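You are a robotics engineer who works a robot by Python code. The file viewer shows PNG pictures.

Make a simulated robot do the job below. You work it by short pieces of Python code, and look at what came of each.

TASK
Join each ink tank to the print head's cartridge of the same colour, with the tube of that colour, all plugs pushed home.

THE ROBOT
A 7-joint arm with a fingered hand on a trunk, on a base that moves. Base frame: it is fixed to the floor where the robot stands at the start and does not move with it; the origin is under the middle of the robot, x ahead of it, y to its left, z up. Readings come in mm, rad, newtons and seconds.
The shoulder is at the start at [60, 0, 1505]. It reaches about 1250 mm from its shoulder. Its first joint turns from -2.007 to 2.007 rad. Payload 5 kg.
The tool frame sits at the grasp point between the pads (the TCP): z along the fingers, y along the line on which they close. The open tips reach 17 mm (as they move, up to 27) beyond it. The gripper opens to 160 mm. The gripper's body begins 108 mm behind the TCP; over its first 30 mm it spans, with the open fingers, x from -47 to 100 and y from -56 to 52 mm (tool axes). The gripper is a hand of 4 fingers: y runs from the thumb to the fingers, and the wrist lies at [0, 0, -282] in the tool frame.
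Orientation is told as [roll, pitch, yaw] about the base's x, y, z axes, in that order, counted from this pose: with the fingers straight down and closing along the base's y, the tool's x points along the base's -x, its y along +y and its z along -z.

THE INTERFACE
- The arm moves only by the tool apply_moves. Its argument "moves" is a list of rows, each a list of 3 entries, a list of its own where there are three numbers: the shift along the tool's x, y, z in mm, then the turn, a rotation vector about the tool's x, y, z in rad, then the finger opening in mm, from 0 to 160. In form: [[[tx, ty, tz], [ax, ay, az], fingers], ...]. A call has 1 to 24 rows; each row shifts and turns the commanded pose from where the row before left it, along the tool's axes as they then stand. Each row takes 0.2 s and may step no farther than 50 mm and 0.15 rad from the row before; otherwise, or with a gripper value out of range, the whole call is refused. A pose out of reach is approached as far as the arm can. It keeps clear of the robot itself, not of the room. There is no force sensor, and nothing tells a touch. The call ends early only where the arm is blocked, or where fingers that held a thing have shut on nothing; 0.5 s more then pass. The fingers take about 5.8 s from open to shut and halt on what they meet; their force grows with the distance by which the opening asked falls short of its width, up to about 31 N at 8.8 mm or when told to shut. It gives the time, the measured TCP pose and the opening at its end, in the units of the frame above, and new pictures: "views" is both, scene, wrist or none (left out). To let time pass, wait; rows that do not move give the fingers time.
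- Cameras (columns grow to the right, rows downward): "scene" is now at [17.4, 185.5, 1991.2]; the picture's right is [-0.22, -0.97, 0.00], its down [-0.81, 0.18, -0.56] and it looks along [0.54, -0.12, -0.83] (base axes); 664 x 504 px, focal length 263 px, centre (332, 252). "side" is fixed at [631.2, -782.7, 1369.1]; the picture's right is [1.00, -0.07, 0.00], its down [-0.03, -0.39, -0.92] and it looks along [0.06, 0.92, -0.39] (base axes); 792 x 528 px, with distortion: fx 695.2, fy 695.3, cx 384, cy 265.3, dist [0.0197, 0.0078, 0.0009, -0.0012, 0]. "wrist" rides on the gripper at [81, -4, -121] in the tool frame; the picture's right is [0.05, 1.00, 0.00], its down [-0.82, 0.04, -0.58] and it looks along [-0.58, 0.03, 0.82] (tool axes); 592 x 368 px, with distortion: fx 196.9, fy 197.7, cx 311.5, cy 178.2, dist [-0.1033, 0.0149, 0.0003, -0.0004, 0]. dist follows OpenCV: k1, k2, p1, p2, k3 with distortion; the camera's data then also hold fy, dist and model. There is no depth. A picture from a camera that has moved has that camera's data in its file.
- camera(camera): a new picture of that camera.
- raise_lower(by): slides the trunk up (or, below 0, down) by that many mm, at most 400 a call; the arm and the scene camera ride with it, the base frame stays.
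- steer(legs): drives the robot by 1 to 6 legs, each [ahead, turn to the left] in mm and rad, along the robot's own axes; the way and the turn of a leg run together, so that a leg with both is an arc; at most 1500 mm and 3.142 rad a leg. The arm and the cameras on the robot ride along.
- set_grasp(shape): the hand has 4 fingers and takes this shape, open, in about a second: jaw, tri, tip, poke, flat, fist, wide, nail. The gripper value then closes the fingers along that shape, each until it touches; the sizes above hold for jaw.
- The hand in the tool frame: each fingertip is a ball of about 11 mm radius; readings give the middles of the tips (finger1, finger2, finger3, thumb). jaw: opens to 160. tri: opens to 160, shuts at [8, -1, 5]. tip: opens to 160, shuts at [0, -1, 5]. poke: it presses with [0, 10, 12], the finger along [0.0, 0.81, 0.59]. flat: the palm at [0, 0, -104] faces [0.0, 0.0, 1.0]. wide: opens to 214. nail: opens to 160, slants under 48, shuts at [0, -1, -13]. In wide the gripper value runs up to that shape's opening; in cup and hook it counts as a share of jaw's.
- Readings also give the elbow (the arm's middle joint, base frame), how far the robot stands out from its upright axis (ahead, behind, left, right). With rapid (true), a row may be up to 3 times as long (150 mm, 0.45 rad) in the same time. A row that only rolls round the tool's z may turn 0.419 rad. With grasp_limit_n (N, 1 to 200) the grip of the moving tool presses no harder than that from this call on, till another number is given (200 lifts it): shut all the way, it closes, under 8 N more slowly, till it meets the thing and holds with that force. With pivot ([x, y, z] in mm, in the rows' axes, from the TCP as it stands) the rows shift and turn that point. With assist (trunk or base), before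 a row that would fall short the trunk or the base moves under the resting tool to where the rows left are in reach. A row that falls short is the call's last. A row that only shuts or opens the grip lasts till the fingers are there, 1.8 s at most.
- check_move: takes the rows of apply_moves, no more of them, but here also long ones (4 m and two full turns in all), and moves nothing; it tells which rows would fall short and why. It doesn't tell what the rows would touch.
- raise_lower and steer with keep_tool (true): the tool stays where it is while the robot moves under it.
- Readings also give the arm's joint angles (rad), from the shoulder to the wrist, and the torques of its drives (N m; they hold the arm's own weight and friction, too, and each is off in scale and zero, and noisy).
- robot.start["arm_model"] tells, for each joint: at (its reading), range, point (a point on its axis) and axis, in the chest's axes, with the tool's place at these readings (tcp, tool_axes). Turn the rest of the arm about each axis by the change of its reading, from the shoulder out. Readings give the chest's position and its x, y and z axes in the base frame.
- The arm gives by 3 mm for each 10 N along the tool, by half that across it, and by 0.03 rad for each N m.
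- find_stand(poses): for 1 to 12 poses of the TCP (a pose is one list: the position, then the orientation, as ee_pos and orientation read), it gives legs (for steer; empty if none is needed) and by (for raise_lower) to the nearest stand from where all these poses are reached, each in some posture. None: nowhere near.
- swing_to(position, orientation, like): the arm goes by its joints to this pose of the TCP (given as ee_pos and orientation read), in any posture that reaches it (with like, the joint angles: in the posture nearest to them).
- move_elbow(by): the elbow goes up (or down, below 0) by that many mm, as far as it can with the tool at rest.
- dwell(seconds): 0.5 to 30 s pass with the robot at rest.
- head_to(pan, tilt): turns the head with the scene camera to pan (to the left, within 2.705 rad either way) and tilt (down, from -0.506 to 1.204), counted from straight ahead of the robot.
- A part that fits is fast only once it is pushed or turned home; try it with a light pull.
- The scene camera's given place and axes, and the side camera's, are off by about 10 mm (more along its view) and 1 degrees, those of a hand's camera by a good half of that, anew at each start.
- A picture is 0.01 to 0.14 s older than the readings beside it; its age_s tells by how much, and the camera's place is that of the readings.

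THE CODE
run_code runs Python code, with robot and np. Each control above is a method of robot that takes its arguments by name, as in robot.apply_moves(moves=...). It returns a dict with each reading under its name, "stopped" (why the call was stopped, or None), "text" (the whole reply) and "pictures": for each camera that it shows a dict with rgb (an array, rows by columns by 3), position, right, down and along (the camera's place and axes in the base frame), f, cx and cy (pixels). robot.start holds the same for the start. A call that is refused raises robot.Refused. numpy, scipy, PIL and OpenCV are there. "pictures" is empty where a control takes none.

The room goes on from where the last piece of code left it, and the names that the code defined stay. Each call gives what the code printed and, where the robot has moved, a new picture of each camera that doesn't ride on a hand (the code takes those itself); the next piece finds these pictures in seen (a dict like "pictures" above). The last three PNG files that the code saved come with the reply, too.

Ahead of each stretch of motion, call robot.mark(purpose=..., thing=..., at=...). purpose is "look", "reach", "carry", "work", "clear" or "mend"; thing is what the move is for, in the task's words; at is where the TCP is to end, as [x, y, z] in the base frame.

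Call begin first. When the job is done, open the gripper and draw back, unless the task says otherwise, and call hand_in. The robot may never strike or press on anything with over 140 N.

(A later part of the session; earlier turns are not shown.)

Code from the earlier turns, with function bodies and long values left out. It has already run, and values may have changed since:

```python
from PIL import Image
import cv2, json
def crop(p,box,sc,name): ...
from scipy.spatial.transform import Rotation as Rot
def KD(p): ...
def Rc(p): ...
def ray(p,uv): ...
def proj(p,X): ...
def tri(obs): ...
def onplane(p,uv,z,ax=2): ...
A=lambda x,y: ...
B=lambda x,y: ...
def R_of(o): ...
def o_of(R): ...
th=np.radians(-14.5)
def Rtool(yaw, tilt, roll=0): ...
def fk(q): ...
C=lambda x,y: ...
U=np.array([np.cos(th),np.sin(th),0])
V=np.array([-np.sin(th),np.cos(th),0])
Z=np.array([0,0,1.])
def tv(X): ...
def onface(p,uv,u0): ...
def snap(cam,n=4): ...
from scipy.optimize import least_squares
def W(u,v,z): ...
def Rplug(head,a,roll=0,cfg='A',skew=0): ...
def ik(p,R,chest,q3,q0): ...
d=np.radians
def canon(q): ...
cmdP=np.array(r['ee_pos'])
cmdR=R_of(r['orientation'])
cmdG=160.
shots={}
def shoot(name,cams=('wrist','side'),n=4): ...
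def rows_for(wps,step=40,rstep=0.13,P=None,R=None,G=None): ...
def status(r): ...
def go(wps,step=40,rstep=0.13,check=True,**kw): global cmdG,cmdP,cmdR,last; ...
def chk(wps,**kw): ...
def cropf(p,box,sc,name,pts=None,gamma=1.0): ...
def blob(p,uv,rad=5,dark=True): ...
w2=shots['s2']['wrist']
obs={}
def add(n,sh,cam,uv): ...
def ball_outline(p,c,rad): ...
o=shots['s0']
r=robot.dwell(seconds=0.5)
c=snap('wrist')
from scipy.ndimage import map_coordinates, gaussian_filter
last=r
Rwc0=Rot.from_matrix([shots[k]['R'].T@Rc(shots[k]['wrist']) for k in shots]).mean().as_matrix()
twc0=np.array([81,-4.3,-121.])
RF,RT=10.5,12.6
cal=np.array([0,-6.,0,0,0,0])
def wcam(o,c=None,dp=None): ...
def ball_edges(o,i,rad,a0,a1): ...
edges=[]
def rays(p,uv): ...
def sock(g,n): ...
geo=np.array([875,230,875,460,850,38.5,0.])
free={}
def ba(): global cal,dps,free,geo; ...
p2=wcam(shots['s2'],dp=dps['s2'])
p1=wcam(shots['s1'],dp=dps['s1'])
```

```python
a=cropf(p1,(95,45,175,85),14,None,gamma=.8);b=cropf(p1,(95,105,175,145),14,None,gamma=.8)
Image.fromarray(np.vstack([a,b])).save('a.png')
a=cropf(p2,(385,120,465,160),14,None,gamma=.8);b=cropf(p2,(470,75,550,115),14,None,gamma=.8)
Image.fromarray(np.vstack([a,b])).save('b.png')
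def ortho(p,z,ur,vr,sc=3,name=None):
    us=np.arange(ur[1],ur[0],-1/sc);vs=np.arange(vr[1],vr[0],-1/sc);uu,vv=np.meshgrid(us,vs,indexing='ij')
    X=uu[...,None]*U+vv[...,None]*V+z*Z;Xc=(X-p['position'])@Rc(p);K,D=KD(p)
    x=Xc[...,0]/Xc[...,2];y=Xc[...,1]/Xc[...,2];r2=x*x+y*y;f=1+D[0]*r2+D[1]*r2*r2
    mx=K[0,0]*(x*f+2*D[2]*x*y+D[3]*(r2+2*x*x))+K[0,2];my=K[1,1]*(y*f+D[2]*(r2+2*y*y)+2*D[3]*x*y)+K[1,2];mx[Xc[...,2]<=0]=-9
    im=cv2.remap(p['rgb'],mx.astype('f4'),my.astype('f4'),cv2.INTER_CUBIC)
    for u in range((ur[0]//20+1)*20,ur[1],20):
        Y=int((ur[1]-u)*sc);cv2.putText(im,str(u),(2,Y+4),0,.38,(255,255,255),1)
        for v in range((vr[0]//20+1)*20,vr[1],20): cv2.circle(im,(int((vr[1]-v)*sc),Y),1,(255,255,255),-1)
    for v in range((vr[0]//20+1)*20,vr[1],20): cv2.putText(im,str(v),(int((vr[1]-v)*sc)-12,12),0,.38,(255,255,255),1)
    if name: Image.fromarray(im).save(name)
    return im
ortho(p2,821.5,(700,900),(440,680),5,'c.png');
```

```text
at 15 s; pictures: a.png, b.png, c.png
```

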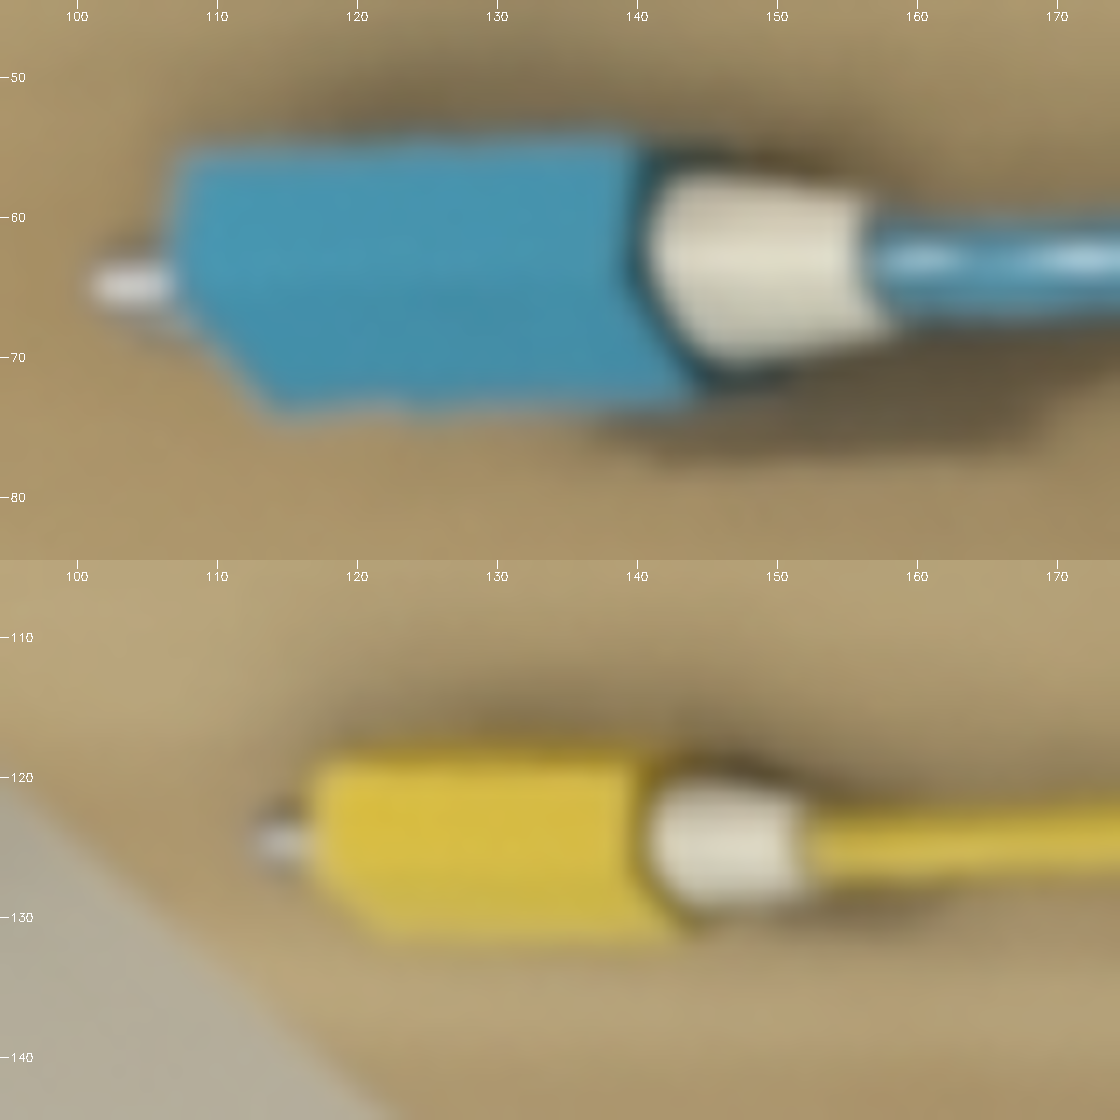

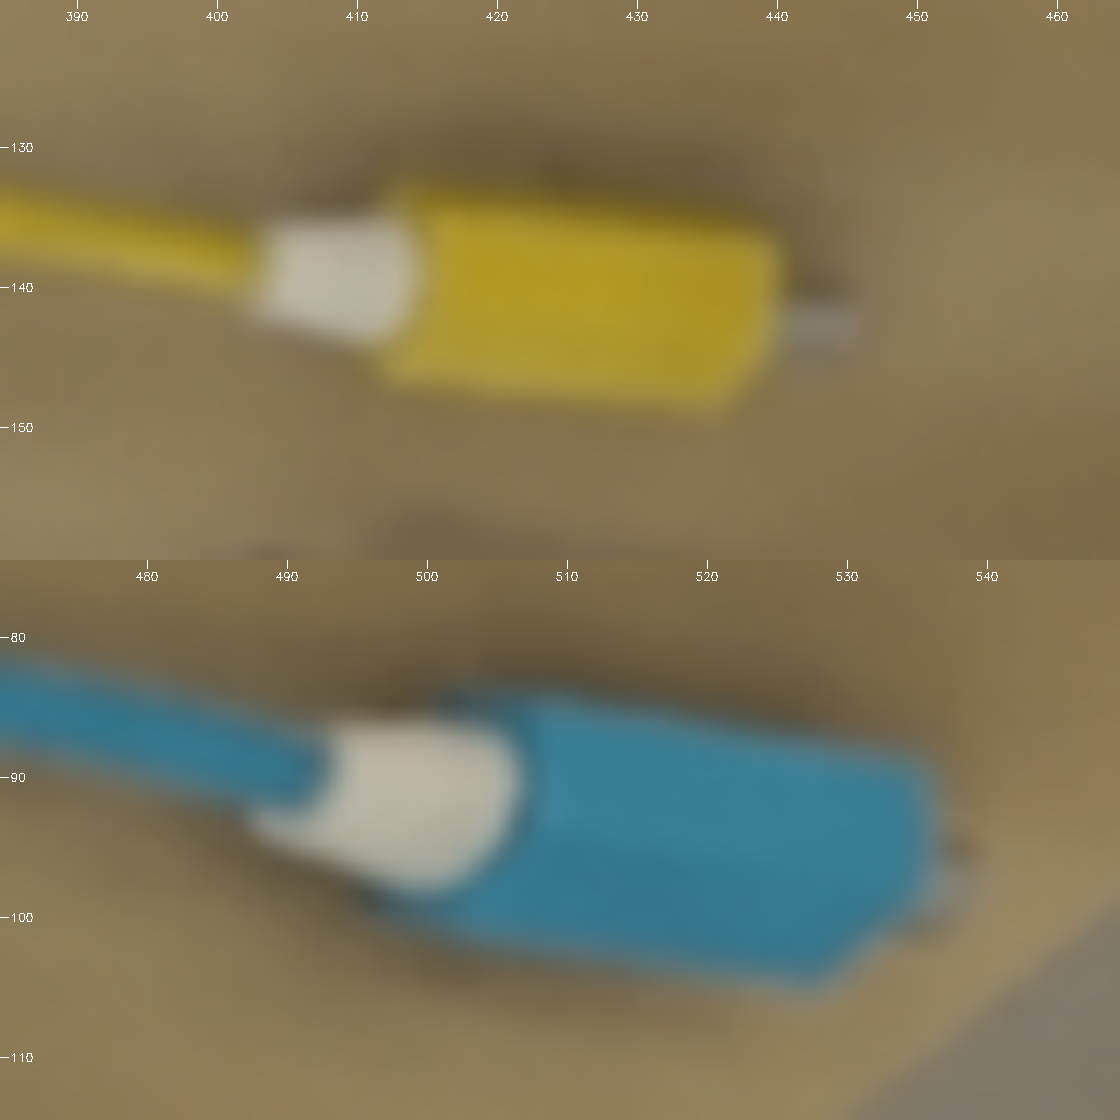

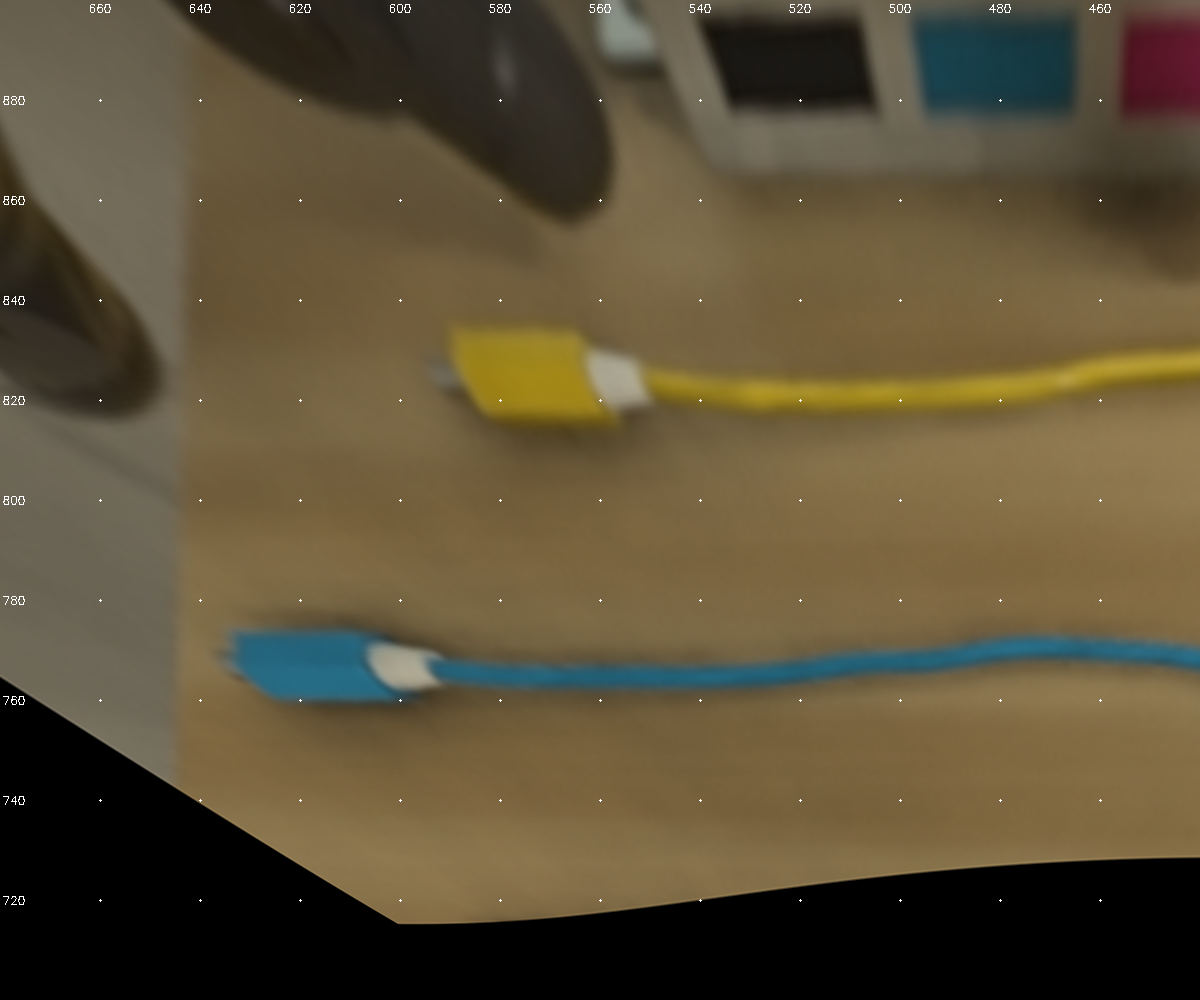

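```python
def toolcam(o):
    q=dict(o);q['P']=np.zeros(3);q['R']=np.eye(3);return wcam(q)
def sideview(o,x,name=None,sc=4,yr=(-110,140),zr=(-125,30)):
    p=toolcam(o);ys=np.arange(*yr,1/sc);zs=np.arange(*zr,1/sc);zz,yy=np.meshgrid(zs,ys,indexing='ij')
    uv=proj(p,np.c_[np.full(zz.size,x),yy.ravel(),zz.ravel()]).reshape(*zz.shape,2).astype('f4')
    im=cv2.remap((255*(p['rgb']/255.)**.6).astype(np.uint8),uv[...,0],uv[...,1],cv2.INTER_CUBIC)
    for z in range(-120,30,10):
        Y=int((z-zr[0])*sc);cv2.putText(im,str(z),(2,Y+4),0,.38,(255,255,255),1)
        for y in range(-100,140,10): cv2.circle(im,(int((y-yr[0])*sc),Y),1,(0,255,0),-1)
    for y in range(-100,140,20): cv2.putText(im,str(y),(int((y-yr[0])*sc)-10,12),0,.38,(255,255,255),1)
    if name: Image.fromarray(im).save(name)
    return im
Image.fromarray(np.vstack([sideview(shots['s0'],13),sideview(shots['s2'],13)])).save('a.png')
```

```text
at 15 s; pictures: a.png
```

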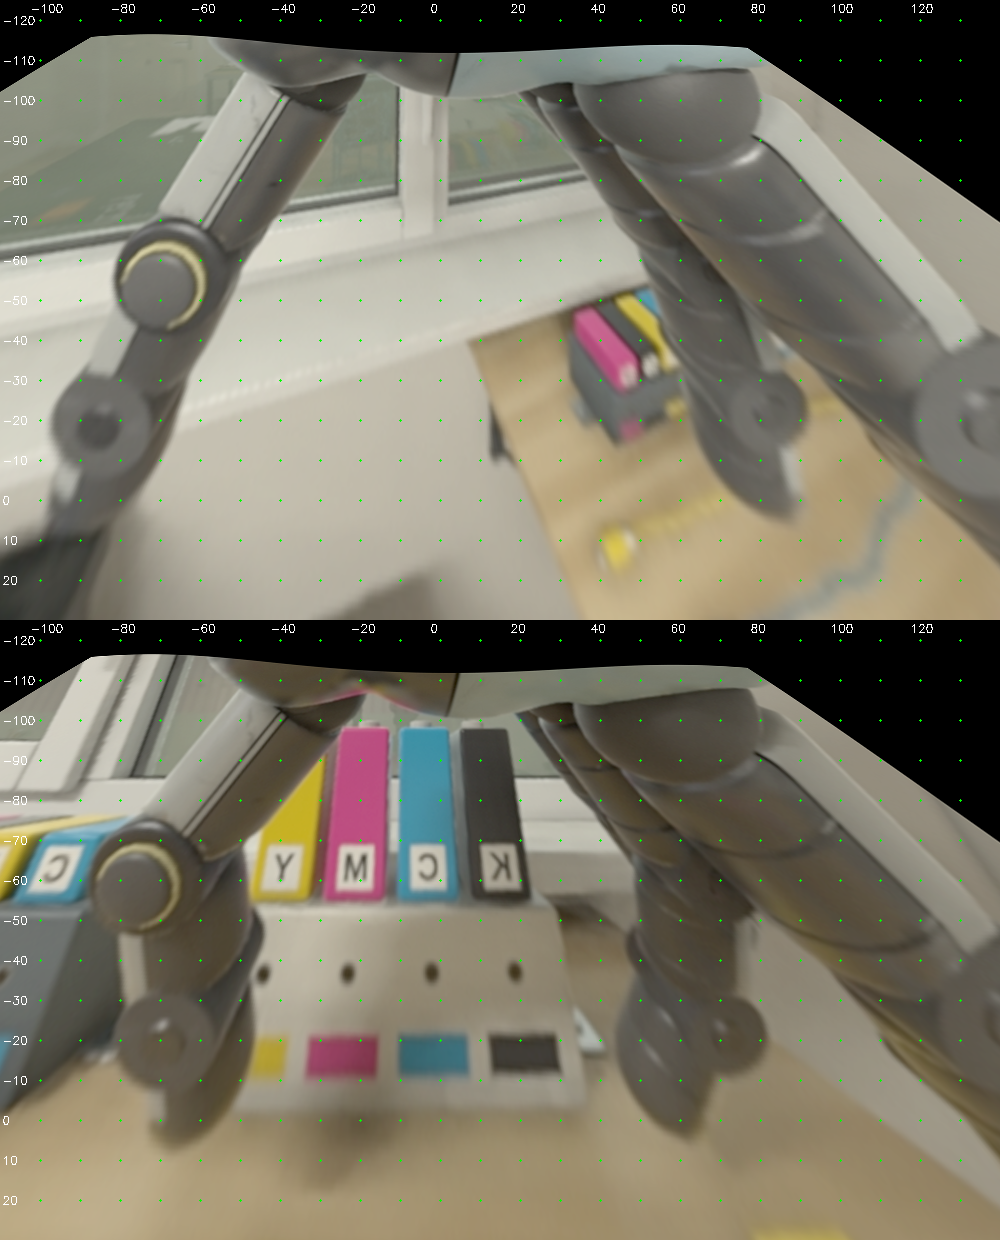

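```python
print('tank top',[tv(onface(p2,uv,877.5)) for uv in [(380,313),(300,313),(254,311)]],'cart top',tv(onface(p1,(344,245),877)))
ZT=815.
def linkage(base,tip,l1,l2,l3,sg):
    dj=tip-np.array([0,l3]);v=dj-base;D=np.linalg.norm(v);al=np.arccos(np.clip((l1*l1+D*D-l2*l2)/(2*l1*D),-1,1))
    a=np.arctan2(v[0],v[1])+sg*al;return [base,base+l1*np.array([np.sin(a),np.cos(a)]),dj,tip]
def boxpts(lo,hi,n=6):
    g=np.stack(np.meshgrid(*[np.linspace(a,b,n) for a,b in zip(lo,hi)]),-1).reshape(-1,3);return g
def hand_spheres(g):
    S=[];N=[]
    def cap(a,b,r0,r1,nm):
        for t in np.linspace(0,1,12): S.append(np.r_[np.array(a)*(1-t)+np.array(b)*t,r0*(1-t)+r1*t]);N.append(nm)
    L=linkage(np.array([-31,-107.]),np.array([-g/2-12.8,4.2]),64,41,24,-1);rr=[14,14,12.8,12.6]
    for i in range(3): cap(np.r_[0,L[i]],np.r_[0,L[i+1]],rr[i],rr[i+1],'thumb%d'%i)
    cap(np.r_[-5,L[1]],np.r_[5,L[1]],14.5,14.5,'knuckle')
    L=linkage(np.array([30,-104.]),np.array([g/2+10.5,6.2]),59,38,23,1);rr=[12,12,11,10.5]
    for i in range(3): cap(np.r_[0,L[i]],np.r_[0,L[i+1]],rr[i],rr[i+1],'fing%d'%i)
    cap([30,32,-104],[30,123,-13],12.5,10.5,'idle+');cap([-30,32,-104],[-30,123,-13],12.5,10.5,'idle-')
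    for nm,lo,hi,r_ in [('palm',[-42,-22,-159],[42,44,-112],8),('bulge',[-22,-40,-140],[22,-20,-120],16),('cam',[70,-26,-135],[98,18,-110],2)]:
        for q in boxpts(lo,hi): S.append(np.r_[q,r_]);N.append(nm)
    cap([0,0,-170],[0,0,-230],33,36,'wrist');S.append(np.r_[0,0,-282,65]);N.append('j6')
    return np.array(S),np.array(N)
boxes={'tankholder':([872,382,815],[945,541,876]),'tanks':([877,388,876],[940,535,972]),'head':([871,151,815],[945,310,876]),'carts':([876.5,157,876],[940,304,907]),'sill':([985,-600,830],[1150,940,880]),'window':([1100,-600,830],[1200,1000,2500])}
def clear(P,R,g):
    S,N=hand_spheres(g);X=S[:,:3]@R.T+P;X=np.c_[X@U,X@V,X[:,2]];out={}
    for n,(lo,hi) in boxes.items():
        q=np.maximum(np.array(lo)-X,X-np.array(hi));dd=np.linalg.norm(np.maximum(q,0),axis=1)+np.minimum(q.max(1),0)-S[:,3]
        i=dd.argmin();out[n]=(round(float(dd[i]),1),str(N[i]))
    dd=X[:,2]-S[:,3]-ZT;i=dd.argmin();out['table']=(round(float(dd[i]),1),str(N[i]))
    return out
def clear_path(wps,**kw):
    _,poses=rows_for(wps,8,.04,**kw);best={}
    for j,(P,R,g) in enumerate(poses):
        for n,v in clear(P,R,g).items():
            if n not in best or v[0]<best[n][0]: best[n]=v+(f'{j+1}/{len(poses)}',)
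    print({n:v for n,v in best.items() if v[0]<40})
def curve(p1,R1,g1,via=None,n=None,step=35,rstep=.12,P=None,R=None,G=None,rwin=(0,1),gwin=(0,1)):
    """smooth bezier path, eased, as waypoint list"""
    P=cmdP if P is None else P;R=cmdR if R is None else R;G=cmdG if G is None else G;g1=G if g1 is None else g1
    cp=np.array([P]+list(via or [])+[p1]);rv=Rot.from_matrix(R.T@R1).as_rotvec()
    def bz(t):
        c=cp.copy()
        while len(c)>1: c=c[:-1]*(1-t)+c[1:]*t
        return c[0]
    n=n or 2
    while True:
        ts=np.linspace(0,1,n+1);ts=.55*ts+.45*(3*ts**2-2*ts**3)
        ps=np.array([bz(t) for t in ts]);fr=np.clip((ts-rwin[0])/(rwin[1]-rwin[0]),0,1);fg=np.clip((ts-gwin[0])/(gwin[1]-gwin[0]),0,1)
        if np.linalg.norm(np.diff(ps,axis=0),axis=1).max()<=step and np.diff(fr).max()*np.linalg.norm(rv)<=rstep: break
        n+=1
    return [(ps[i],R@Rot.from_rotvec(rv*fr[i]).as_matrix(),G+(g1-G)*fg[i]) for i in range(1,n+1)]
Rg=Rplug(th+np.pi/2,d(-3))
wp=curve(W(823,570,858),Rg,28,via=[W(795,560,880)])
clear_path(wp);chk(wp)
for a in (-6,-3,0,5): print(a,clear(W(823,569,832.5),Rplug(th+np.pi/2,d(a)),26))
for u in (805,798): print(u,clear(W(u,563,832),Rplug(th+np.pi/2,d(30)),18))
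```

```text
tank top [array([877.5  , 531.457, 959.029]), array([877.5  , 466.266, 959.842]), array([877.5  , 429.441, 960.343])] cart top [877.    287.022 905.052]
{'tankholder': (12.9, 'thumb2', '33/47'), 'tanks': (-4.2, 'knuckle', '37/47'), 'table': (26.2, 'thumb2', '47/47')}
17 rows
every row is in reach
fingertips at the last pose, as now bent (base frame): [[812.0, 349.0, 874.0], [877.0, 362.0, 851.0], [830.0, 406.0, 868.0], [1006.0, 329.0, 853.0]]
-6 {'tankholder': (13.9, 'knuckle'), 'tanks': (12.4, 'bulge'), 'head': (188.3, 'cam'), 'carts': (184.7, 'cam'), 'sill': (91.9, 'knuckle'), 'window': (206.9, 'knuckle'), 'table': (0.7, 'thumb2')}
-3 {'tankholder': (11.4, 'knuckle'), 'tanks': (7.0, 'bulge'), 'head': (180.9, 'cam'), 'carts': (177.7, 'cam'), 'sill': (91.9, 'knuckle'), 'window': (206.9, 'knuckle'), 'table': (0.7, 'thumb2')}
0 {'tankholder': (8.9, 'knuckle'), 'tanks': (2.4, 'bulge'), 'head': (173.6, 'cam'), 'carts': (170.9, 'cam'), 'sill': (91.9, 'knuckle'), 'window': (206.9, 'knuckle'), 'table': (0.7, 'thumb2')}
5 {'tankholder': (4.7, 'knuckle'), 'tanks': (-2.0, 'bulge'), 'head': (161.8, 'cam'), 'carts': (160.3, 'cam'), 'sill': (91.9, 'knuckle'), 'window': (206.9, 'knuckle'), 'table': (0.7, 'thumb2')}
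805 {'tankholder': (-0.2, 'knuckle'), 'tanks': (5.5, 'knuckle'), 'head': (108.9, 'cam'), 'carts': (113.9, 'cam'), 'sill': (112.8, 'knuckle'), 'window': (227.8, 'knuckle'), 'table': (0.8, 'thumb2')}
798 {'tankholder': (6.8, 'knuckle'), 'tanks': (12.4, 'knuckle'), 'head': (111.6, 'cam'), 'carts': (116.9, 'cam'), 'sill': (119.8, 'knuckle'), 'window': (234.8, 'knuckle'), 'table': (0.8, 'thumb2')}
at 15 s; pictures: scene, side
```

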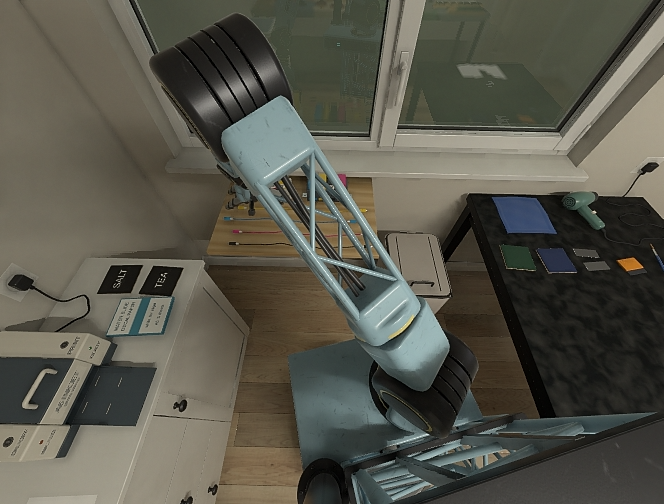

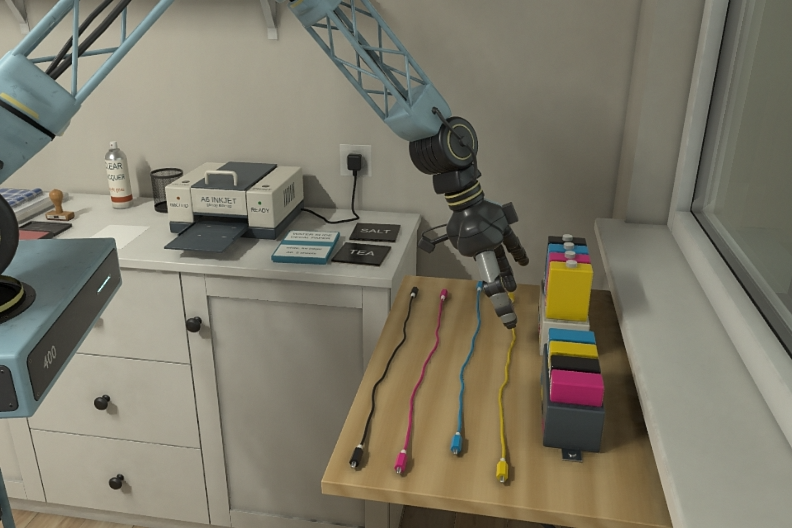

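```python
boxes['tanks']=([877,388,876],[940,535,961])
Rg=Rplug(th+np.pi/2,d(-4))
wp=curve(W(821,571,856),Rg,26,via=[W(775,530,870),W(785,585,872)],n=18,gwin=(0,.9))
clear_path(wp)
robot.mark(purpose='reach',thing='yellow tube, left plug',at=[float(x) for x in W(824,570,833)])
go(wp)
o=shoot('s3');print(last['fingertips'])
p3=wcam(o)
cropf(p3,(0,0,592,368),2,'a.png')
cropf(p3,(230,90,400,220),7,'b.png',[ball_outline(p3,o['P']+o['R']@o['tips'][i],rr) for i,rr in ((1,RF),(3,RT))],.7)
sideview(o,0,'c.png');
```

```text
{'tankholder': (23.2, 'thumb1', '48/48'), 'tanks': (12.5, 'knuckle', '38/48'), 'table': (24.2, 'thumb2', '48/48')}
t 19.6 stop None uvz [821.2 571.3 855.4] err [ 0.2  0.3 -0.6] roterr(deg uvz) [-0.01 -0.06 -0.09] g 27.0 
  q [-0.251, 1.004, 0.375, 1.173, -0.417, 1.086, -2.206] tips [0.0, 23.1, 5.9] [0.4, -25.0, 3.4] tau [-1.69, -48.66, 2.47, -14.54, 0.18, 0.35, 0.03]
[[30.4, 122.5, -13.7], [0.0, 23.1, 5.9], [-29.9, 123.7, -13.9], [0.4, -25.0, 3.4]]
at 20 s; pictures: scene, side, a.png, b.png, c.png
```

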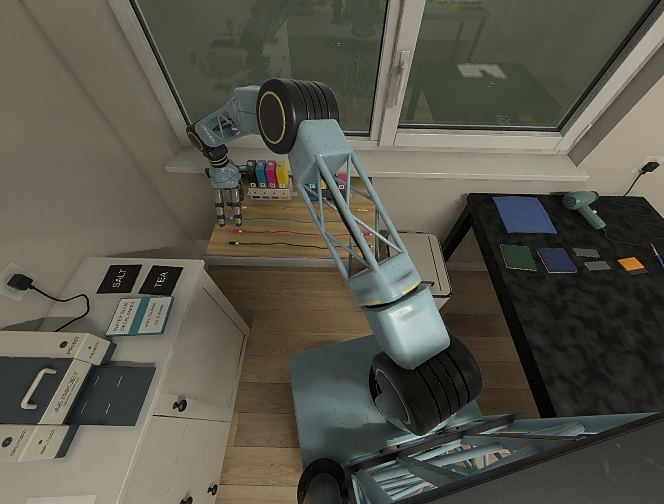

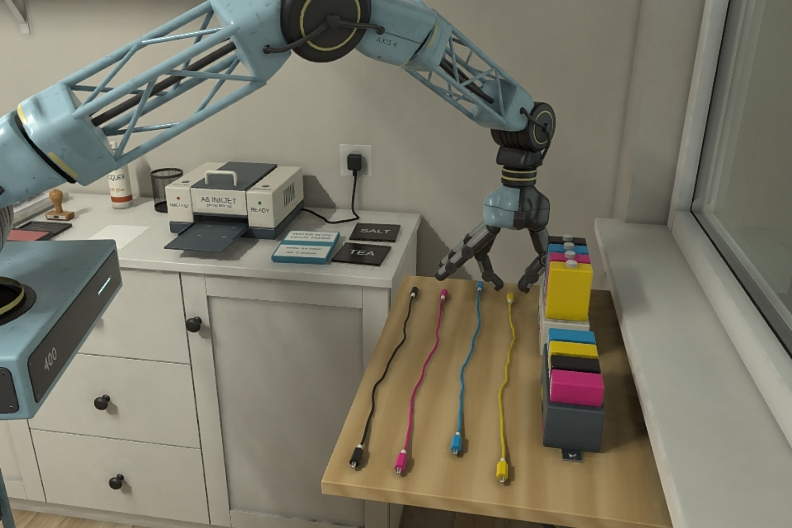

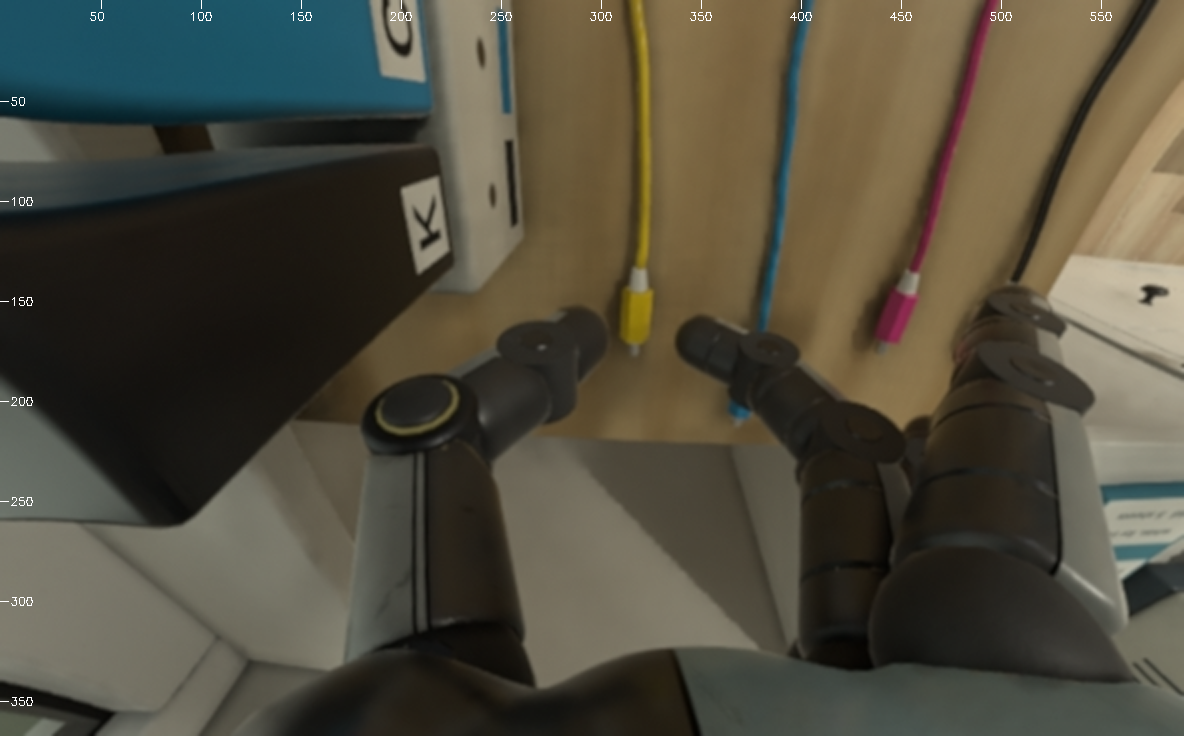

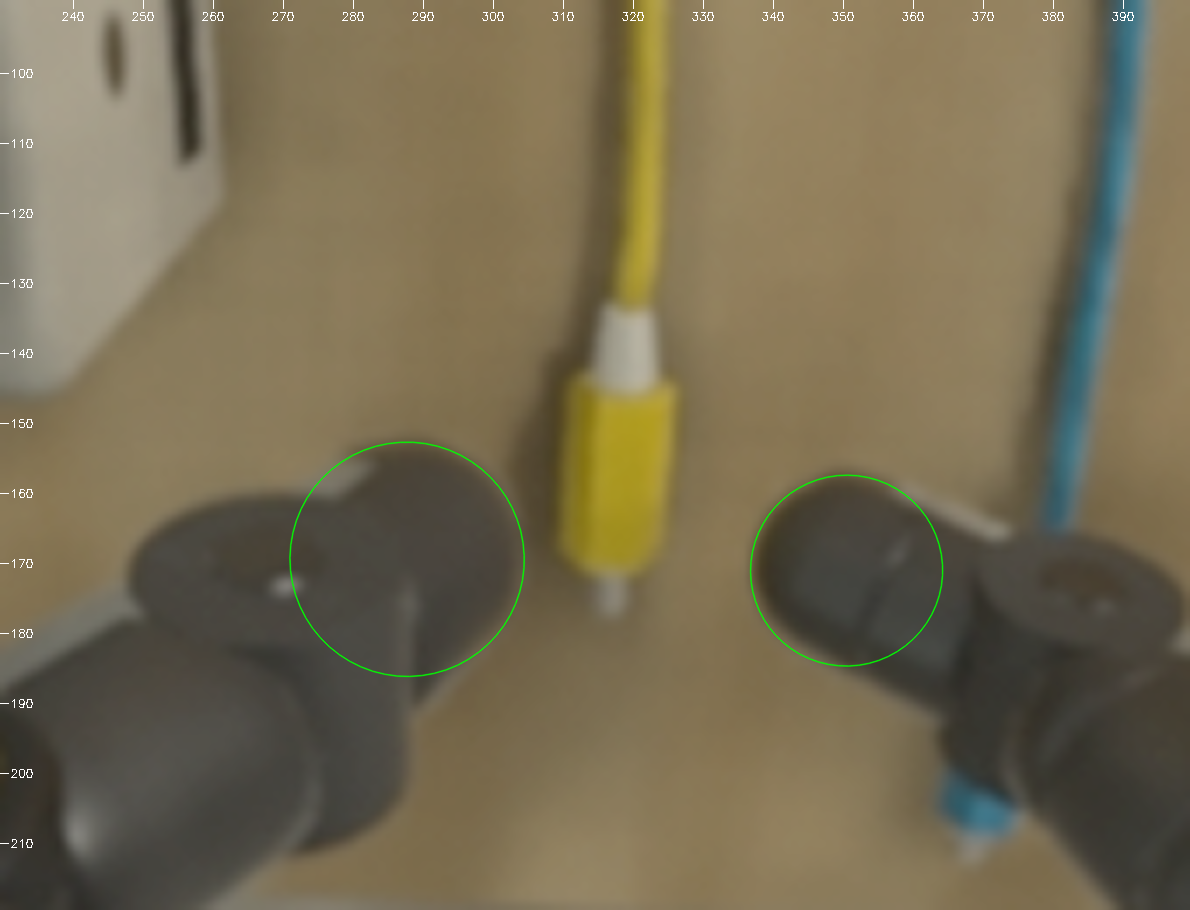

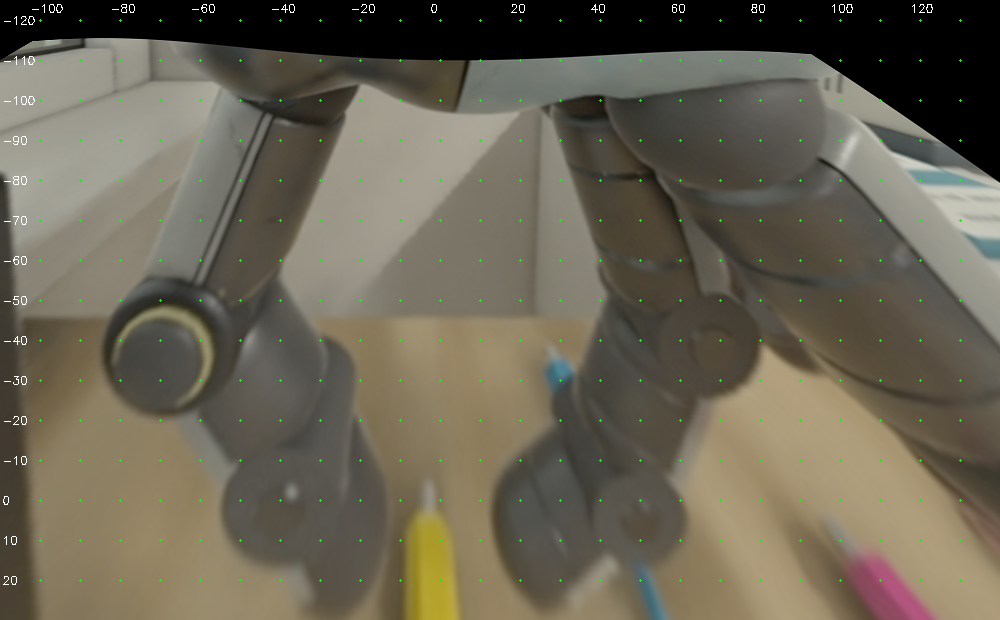

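```python
def edge_at(im,q,n,L=3):
    t=np.arange(-L,L+.01,.1);v=np.array([map_coordinates(im[:,:,k],[q[1]+t*n[1],q[0]+t*n[0]],order=3,prefilter=False,mode='nearest') for k in range(3)])
    g=np.linalg.norm(np.gradient(v,axis=1),axis=0);j=g.argmax();w_=np.clip(g-.6*g[j],0,None)*(abs(t-t[j])<2)
    return q+n*(w_@t)/w_.sum(),g[j]*(2<j<len(t)-3)
def quad(p,c):
    c=np.array(c,float);im=p['rgb'].astype(float)
    for it in range(2):
        Ls=[]
        for i in range(4):
            a,b=c[i],c[(i+1)%4];t=(b-a)/np.linalg.norm(b-a);n=np.array([-t[1],t[0]])
            E=np.array([edge_at(im,a+(b-a)*f,n,2)[0] for f in np.linspace(.15,.85,10)])
            l=cv2.fitLine(E.astype('f4'),cv2.DIST_L1,0,.01,.01).ravel();Ls.append(np.cross([l[2],l[3],1],[l[2]+l[0],l[3]+l[1],1]).astype(float))
        c=np.array([(lambda x:x[:2]/x[2])(np.cross(Ls[i-1],Ls[i])) for i in range(4)])
    return c
def addquad(n,sh,c):
    q=quad(shots[sh]['wrist'],c);print(n,sh,np.abs(q-c).max().round(1))
    for i in range(4): add(n+str(i),sh,'wrist',q[i])
addquad('LtK','s2',[(348.3,220.6),(368.3,221.3),(369.4,241.3),(349.2,240.8)]);addquad('LtK','s3',[(219,87.5),(224.5,127),(207.5,137),(200,93.5)])
addquad('LhC','s1',[(334,219),(354,220),(354.7,239.8),(334.3,239.2)]);addquad('LhC','s2',[(125.5,206.5),(139.5,207.5),(132.5,226.3),(116.5,224.7)])
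add('tK','s3','wrist',blob(p3,(246,97.5),6));add('tC','s3','wrist',blob(p3,(240.5,26),7))
edges=[(k,i,rr,ball_edges(shots[k],i,rr,*ar)) for k in ('s0','s2','s3') for i,rr,ar in ((1,10.,(95,215)),(3,12.,(-25,80)))]
ba()
for n in free: print(n,tv(free[n]))
from scipy.spatial import ConvexHull
dims=dict(Lb=24.5,Rh=7.2,Lc=9.,Lm=9.,rm=2.2,rc0=4.7,rc1=3.3)
def plug_frame(x):
    # x: u,v,z of the front face middle, heading (from U), pitch (nose up), roll
    R=(Rot.from_euler('z',th+x[3])*Rot.from_euler('y',-x[4])*Rot.from_euler('x',x[5])).as_matrix();return W(*x[:3]),R
def plug_parts(x,dm=None):
    dm=dm or dims;c,R=plug_frame(x)
    def ring(s_,r_,n): a=np.arange(n)*2*np.pi/n;return c+np.c_[np.full(n,s_),r_*np.cos(a),r_*np.sin(a)]@R.T
    return {'body':np.r_[ring(0,dm['Rh'],6),ring(-dm['Lb'],dm['Rh'],6)],'collar':np.r_[ring(-dm['Lb'],dm['rc0'],20),ring(-dm['Lb']-dm['Lc'],dm['rc1'],20)],'barb':np.r_[ring(0,dm['rm'],12),ring(dm['Lm'],dm['rm'],12)]}
def hull(q): h=ConvexHull(q);return q[np.r_[h.vertices,h.vertices[0]]]
def plug_lines(p,x): return [hull(proj(p,v)) for v in plug_parts(x).values()]
def sdist(q,pts):
    e=ConvexHull(q).equations;return (pts@e[:,:2].T+e[:,2]).max(1)
from scipy.special import erf
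def chroma(rgb,col):
    r_,g_,b_=[rgb[...,i].astype(float) for i in range(3)];sm=r_+g_+b_+15
    return {'y':(g_-b_)/sm,'c':(b_-r_)/sm,'m':(r_-g_)/sm,'k':-np.log(sm)}[col]
def plug_edges(p,x,col,occ=(),L=3):
    """points on the outline of body and collar"""
    parts={k:proj(p,v) for k,v in plug_parts(x).items()};out={};im=p['rgb'].astype(float)
    ch=chroma(p['rgb'],col);imb=np.dstack([ch*300]*3) if col!='k' else im
    for k in ('body','collar'):
        H=hull(parts[k]);cen=H.mean(0);E=[];other=parts['collar' if k=='body' else 'body']
        for a,b in zip(H[:-1],H[1:]):
            l=np.linalg.norm(b-a)
            if l<3.5: continue
            t=(b-a)/l;n=np.array([-t[1],t[0]]);n*=np.sign(n@(a-cen))
            for s_ in np.arange(1.5,l-1.2,1.):
                q=a+t*s_
                if sdist(other,q[None])[0]<(2 if k=='body' else 1): continue
                if any(sdist(oc,q[None])[0]<2.5 for oc in occ): continue
                e,g=edge_at(imb if k=='body' else im,q,n,L)
                if g>.7: E.append(e)
        out[k]=np.array(E).reshape(-1,2)
    return out
def fit_plug(views,x0,col,sig=(5,5,5,.3,.01,.02),fitdims=(),occ=None,verbose=True):
    x0=np.array(x0,float);x=x0.copy();dm=dict(dims)
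    for L in (4,3,2.5):
        Es=[plug_edges(p,x,col,occ[i] if occ else (),L) for i,p in enumerate(views)]
        def f(y):
            d_=dict(dm);d_.update(zip(fitdims,y[6:]));pp=plug_parts(y[:6],d_)
            return np.concatenate([sdist(proj(p,pp[k]),E[k])/.8 for p,E in zip(views,Es) for k in E if len(E[k])]+[np.tile((y[:6]-x0)/np.array(sig)/4,16)])
        r=least_squares(f,np.r_[x,[dm[k] for k in fitdims]],loss='soft_l1',f_scale=.5,x_scale='jac');x=r.x[:6];dm.update(zip(fitdims,r.x[6:]))
    if verbose: print(col,'uvz',x[:3].round(2),'head/pitch/roll',np.degrees(x[3:]).round(1),'n',[[len(e) for e in E.values()] for E in Es],'rms',(.8*np.sqrt(np.mean(r.fun[:-96]**2))).round(2),{k:round(dm[k],2) for k in fitdims})
    return x
P_=lambda k:wcam(shots[k],dp=dps.get(k))
xy=fit_plug([P_('s2'),P_('s3')],[825,584,821.3,np.pi/2,0,0],'y',fitdims=('Lb','Rh','rc0','rc1'))
xc=fit_plug([P_('s1')],[765,119,xy[2],-np.pi/2,0,0],'c',sig=(9,9,.01,.3,.01,.02),fitdims=('Lb','Rh','rc0','rc1'))
Image.fromarray(np.vstack([cropf(P_('s2'),(385,125,465,155),12,None,plug_lines(P_('s2'),xy),.8),cropf(P_('s3'),(280,128,360,185),12,None,plug_lines(P_('s3'),xy),.8),cropf(p1,(95,48,175,80),12,None,plug_lines(P_('s1'),xc),.8)])).save('a.png')
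```

```text
LtK s2 0.7
LtK s3 2.1
LhC s1 0.7
LhC s2 1.7
s1 rms 0.1 dp [-0.21  0.03  0.26] [ 0.03 -0.02 -0.01]
s2 rms 0.1 dp [ 0.04  0.36 -0.14] [ 0.09 -0.02  0.08]
s3 rms 0.07 dp [ 0.17 -0.39 -0.12] [ 0.01  0.   -0.01]
 ball s0 1 21 -0.13 0.72
 ball s0 3 18 0.43 0.42
 ball s2 1 18 -0.21 1.01
 ball s2 3 17 -0.08 0.31
 ball s3 1 20 0.34 0.15
 ball s3 3 17 -0.22 0.59
cal [ 3.199 -4.76  -1.043  0.016 -0.016  0.008] +- [0.441 0.429 0.315 0.002 0.003 0.002]
geo [870.73  230.157 871.607 461.05  855.689  38.026  -0.009] +- [0.746 0.413 0.518 0.277 0.414 0.119 0.004]
LtK0 [876.247 508.737 883.053]
LtK1 [876.411 527.474 883.174]
LtK2 [876.239 527.354 901.929]
LtK3 [875.999 508.691 901.889]
LhC0 [874.877 278.028 883.338]
LhC1 [875.509 296.483 883.377]
LhC2 [875.325 296.485 901.931]
LhC3 [874.983 277.812 901.976]
y uvz [824.5  584.36 821.58] head/pitch/roll [88.3 -0.5 -0.4] n [[57, 10], [53, 11]] rms 0.44 {'Lb': np.float64(23.32), 'Rh': np.float64(7.0), 'rc0': np.float64(4.27), 'rc1': np.float64(2.86)}
c uvz [762.61 116.17 821.58] head/pitch/roll [-91.2  -0.1   0.1] n [[91, 12]] rms 0.22 {'Lb': np.float64(23.51), 'Rh': np.float64(6.66), 'rc0': np.float64(3.93), 'rc1': np.float64(2.95)}
at 20 s; pictures: a.png
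```

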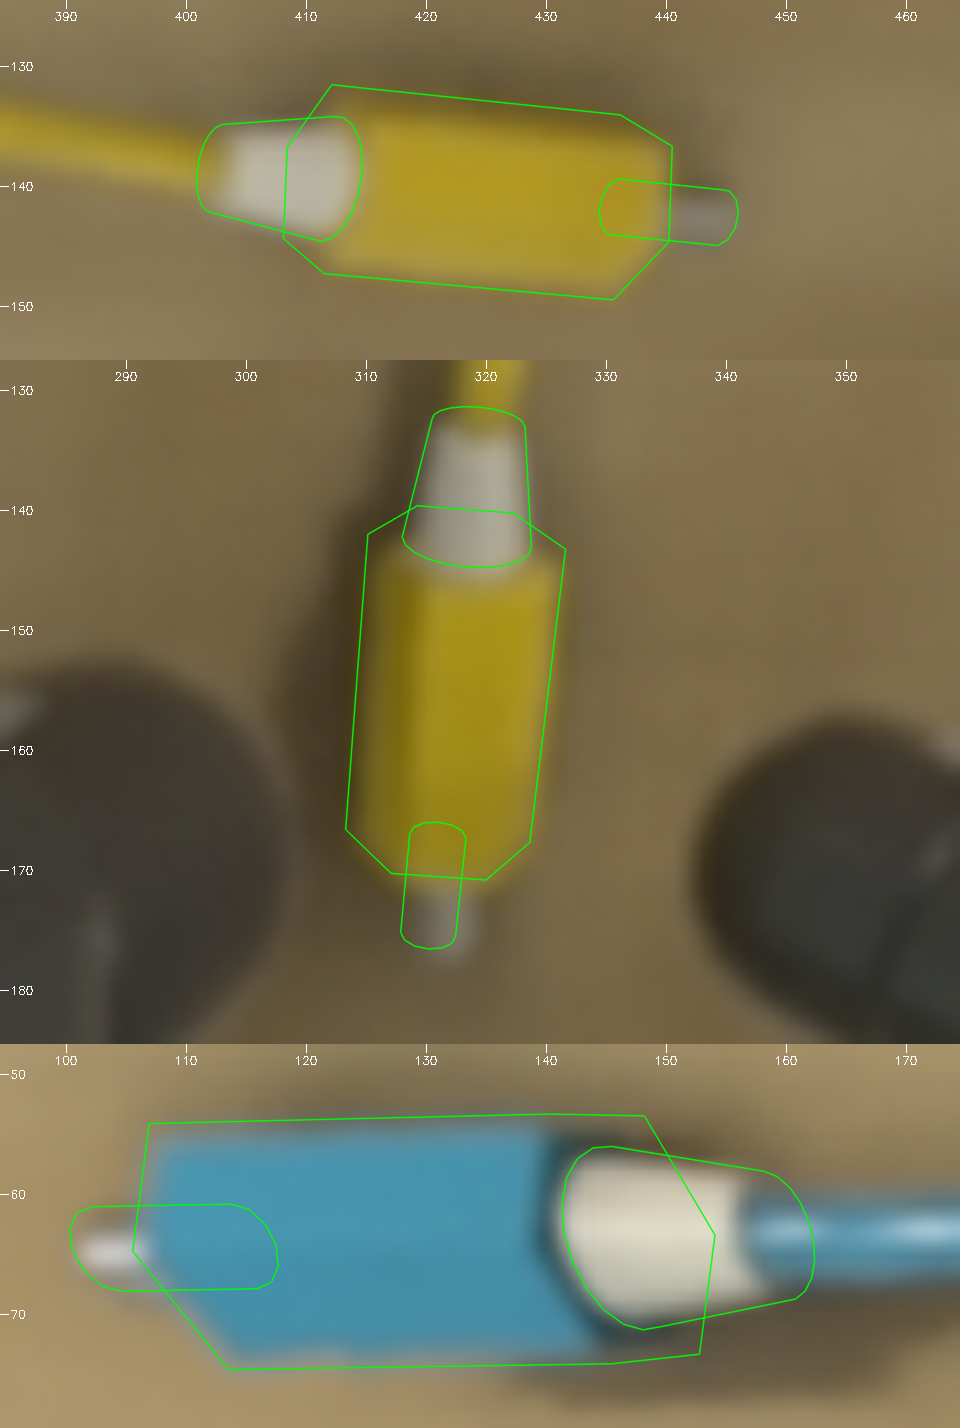

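```python
dims.update(Lb=23.4,Rh=6.8,rc0=4.1,rc1=2.9,Lc=8.3,Lm=9.3,rm=2.1);ZT=815.6
PIN=np.array([0,-.3,5.])
def tcp_for(pin,R): return pin-R@PIN
def pin_now(): return cmdP+cmdR@PIN
wp1=curve(tcp_for(W(824.2,569.5,ZT+13.2),Rg),Rg,20,n=5)
clear_path(wp1)
go(wp1)
o=shoot('s4');p4=wcam(o)
def balls(o,p=None): return [ball_outline(p or wcam(o),o['P']+o['R']@o['tips'][i],rr) for i,rr in ((1,10.3),(3,12.3))]
x4=fit_plug([p4],xy,'y',sig=(5,5,.01,.3,.01,.02),occ=[balls(o)])
cropf(p4,(250,120,390,220),8,'a.png',plug_lines(p4,x4),.7)
cropf(o['side'],(420,240,570,330),8,'b.png',None,.7);
```

```text
{'tankholder': (13.1, 'knuckle', '5/5'), 'tanks': (9.0, 'bulge', '5/5'), 'table': (1.4, 'thumb2', '5/5')}
t 21.1 stop None uvz [825.6 570.5 834.2] err [1.7 0.6 0.4] roterr(deg uvz) [-0.01 -0.06 -0.09] g 19.5 
  q [-0.253, 1.031, 0.37, 1.166, -0.426, 1.063, -2.206] tips [-0.1, 20.3, 6.5] [0.1, -21.8, 4.5] tau [-2.22, -46.26, 1.94, -12.35, 0.08, 0.13, 0.11]
y uvz [825.83 584.07 821.58] head/pitch/roll [87.4 -0.6 -0.1] n [[46, 10]] rms 1.03 {}
at 21 s; pictures: scene, side, a.png, b.png
```

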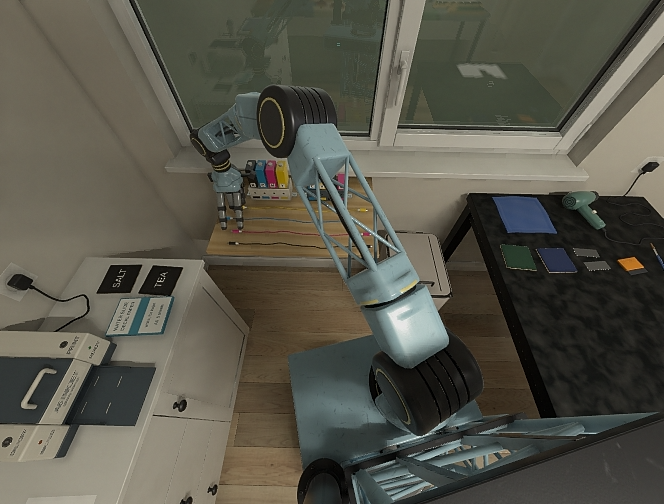

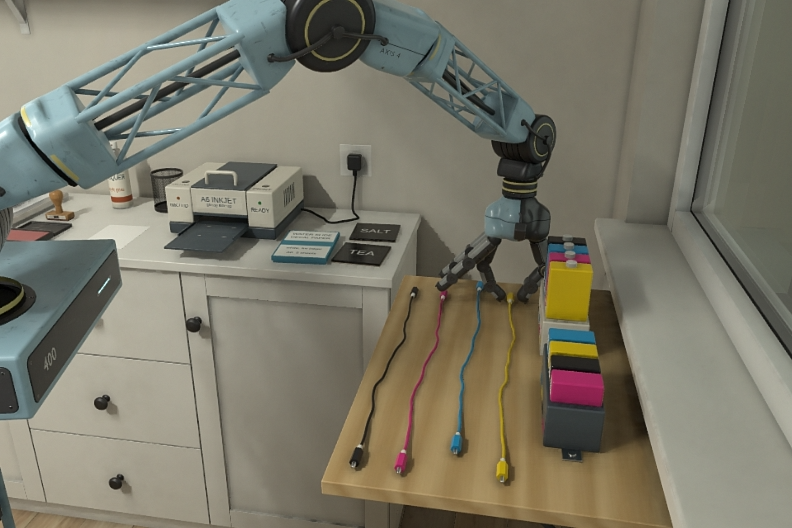

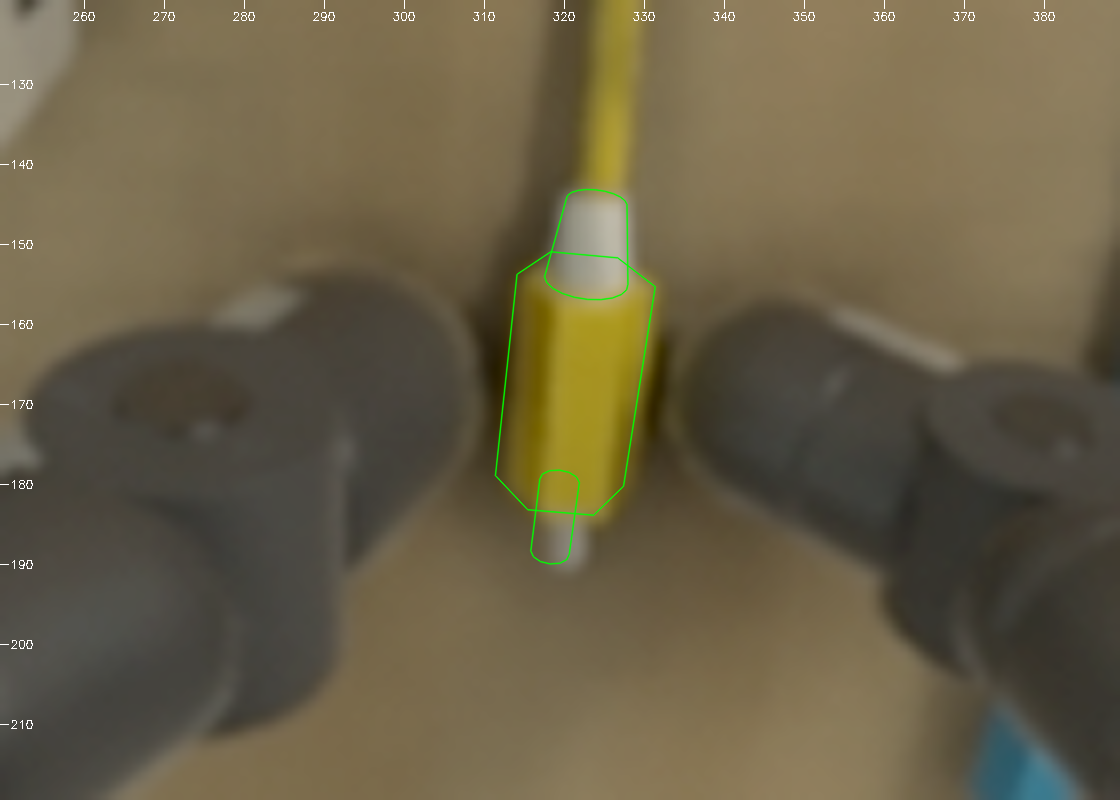

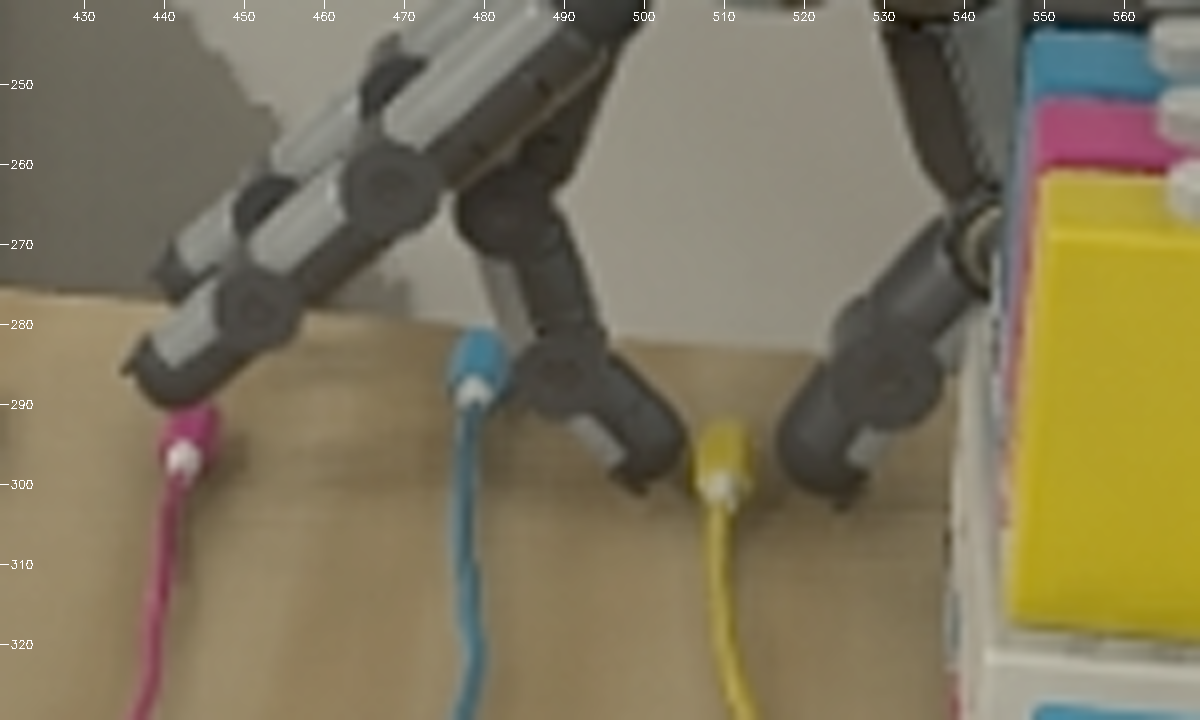

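```python
go([(cmdP,None,0)])
o=shoot('s5');p5=wcam(o)
cropf(p5,(250,120,390,220),8,'a.png',plug_lines(p5,x4),.7)
cropf(o['side'],(420,240,570,330),8,'b.png',None,.7);print(last['text'])
```

```text
t 22.4 stop None uvz [826.5 569.3 834.5] err [ 2.6 -0.6  0.7] roterr(deg uvz) [ 0.05 -0.23 -0.2 ] g 5.2 
  q [-0.253, 1.03, 0.37, 1.168, -0.426, 1.061, -2.204] tips [-0.2, 12.3, 6.3] [-0.5, -16.2, 3.9] tau [-2.31, -45.34, 2.27, -11.64, 0.36, 0.63, 0.05]
time_s: 22.4
ee_pos: [942.7, 344.2, 834.5]
orientation: [-0.004, 0.069, 1.314]
gripper_width: 5.2
shape: tip
fingertips: [[30.6, 121.1, -11.2], [-0.2, 12.3, 6.3], [-30.0, 121.3, -11.5], [-0.5, -16.2, 3.9]]
joint angles: [-0.253, 1.03, 0.37, 1.168, -0.426, 1.061, -2.204]
joint torques: [-2.31, -45.34, 2.27, -11.64, 0.36, 0.63, 0.05]
elbow: [609.3, 127.3, 1326.0]
joints allow a turn about the tool's z of: [5.934, -1.047]
trunk travel left (down, up): [-460.0, 530.0]
robot x, y, heading: [121.2, -0.8, 0.0]
stands out: [897.0, 310.0, 433.0, 350.0]
chest position: [119.4, 1.1, 1103.8]
chest axes: [[1.0, -0.0016, 0.0], [0.0016, 1.0, -0.0001], [0.0, 0.0001, 1.0]]
head pan, tilt: [-0.225, 0.981]
at 22 s; pictures: scene, side, a.png, b.png
```

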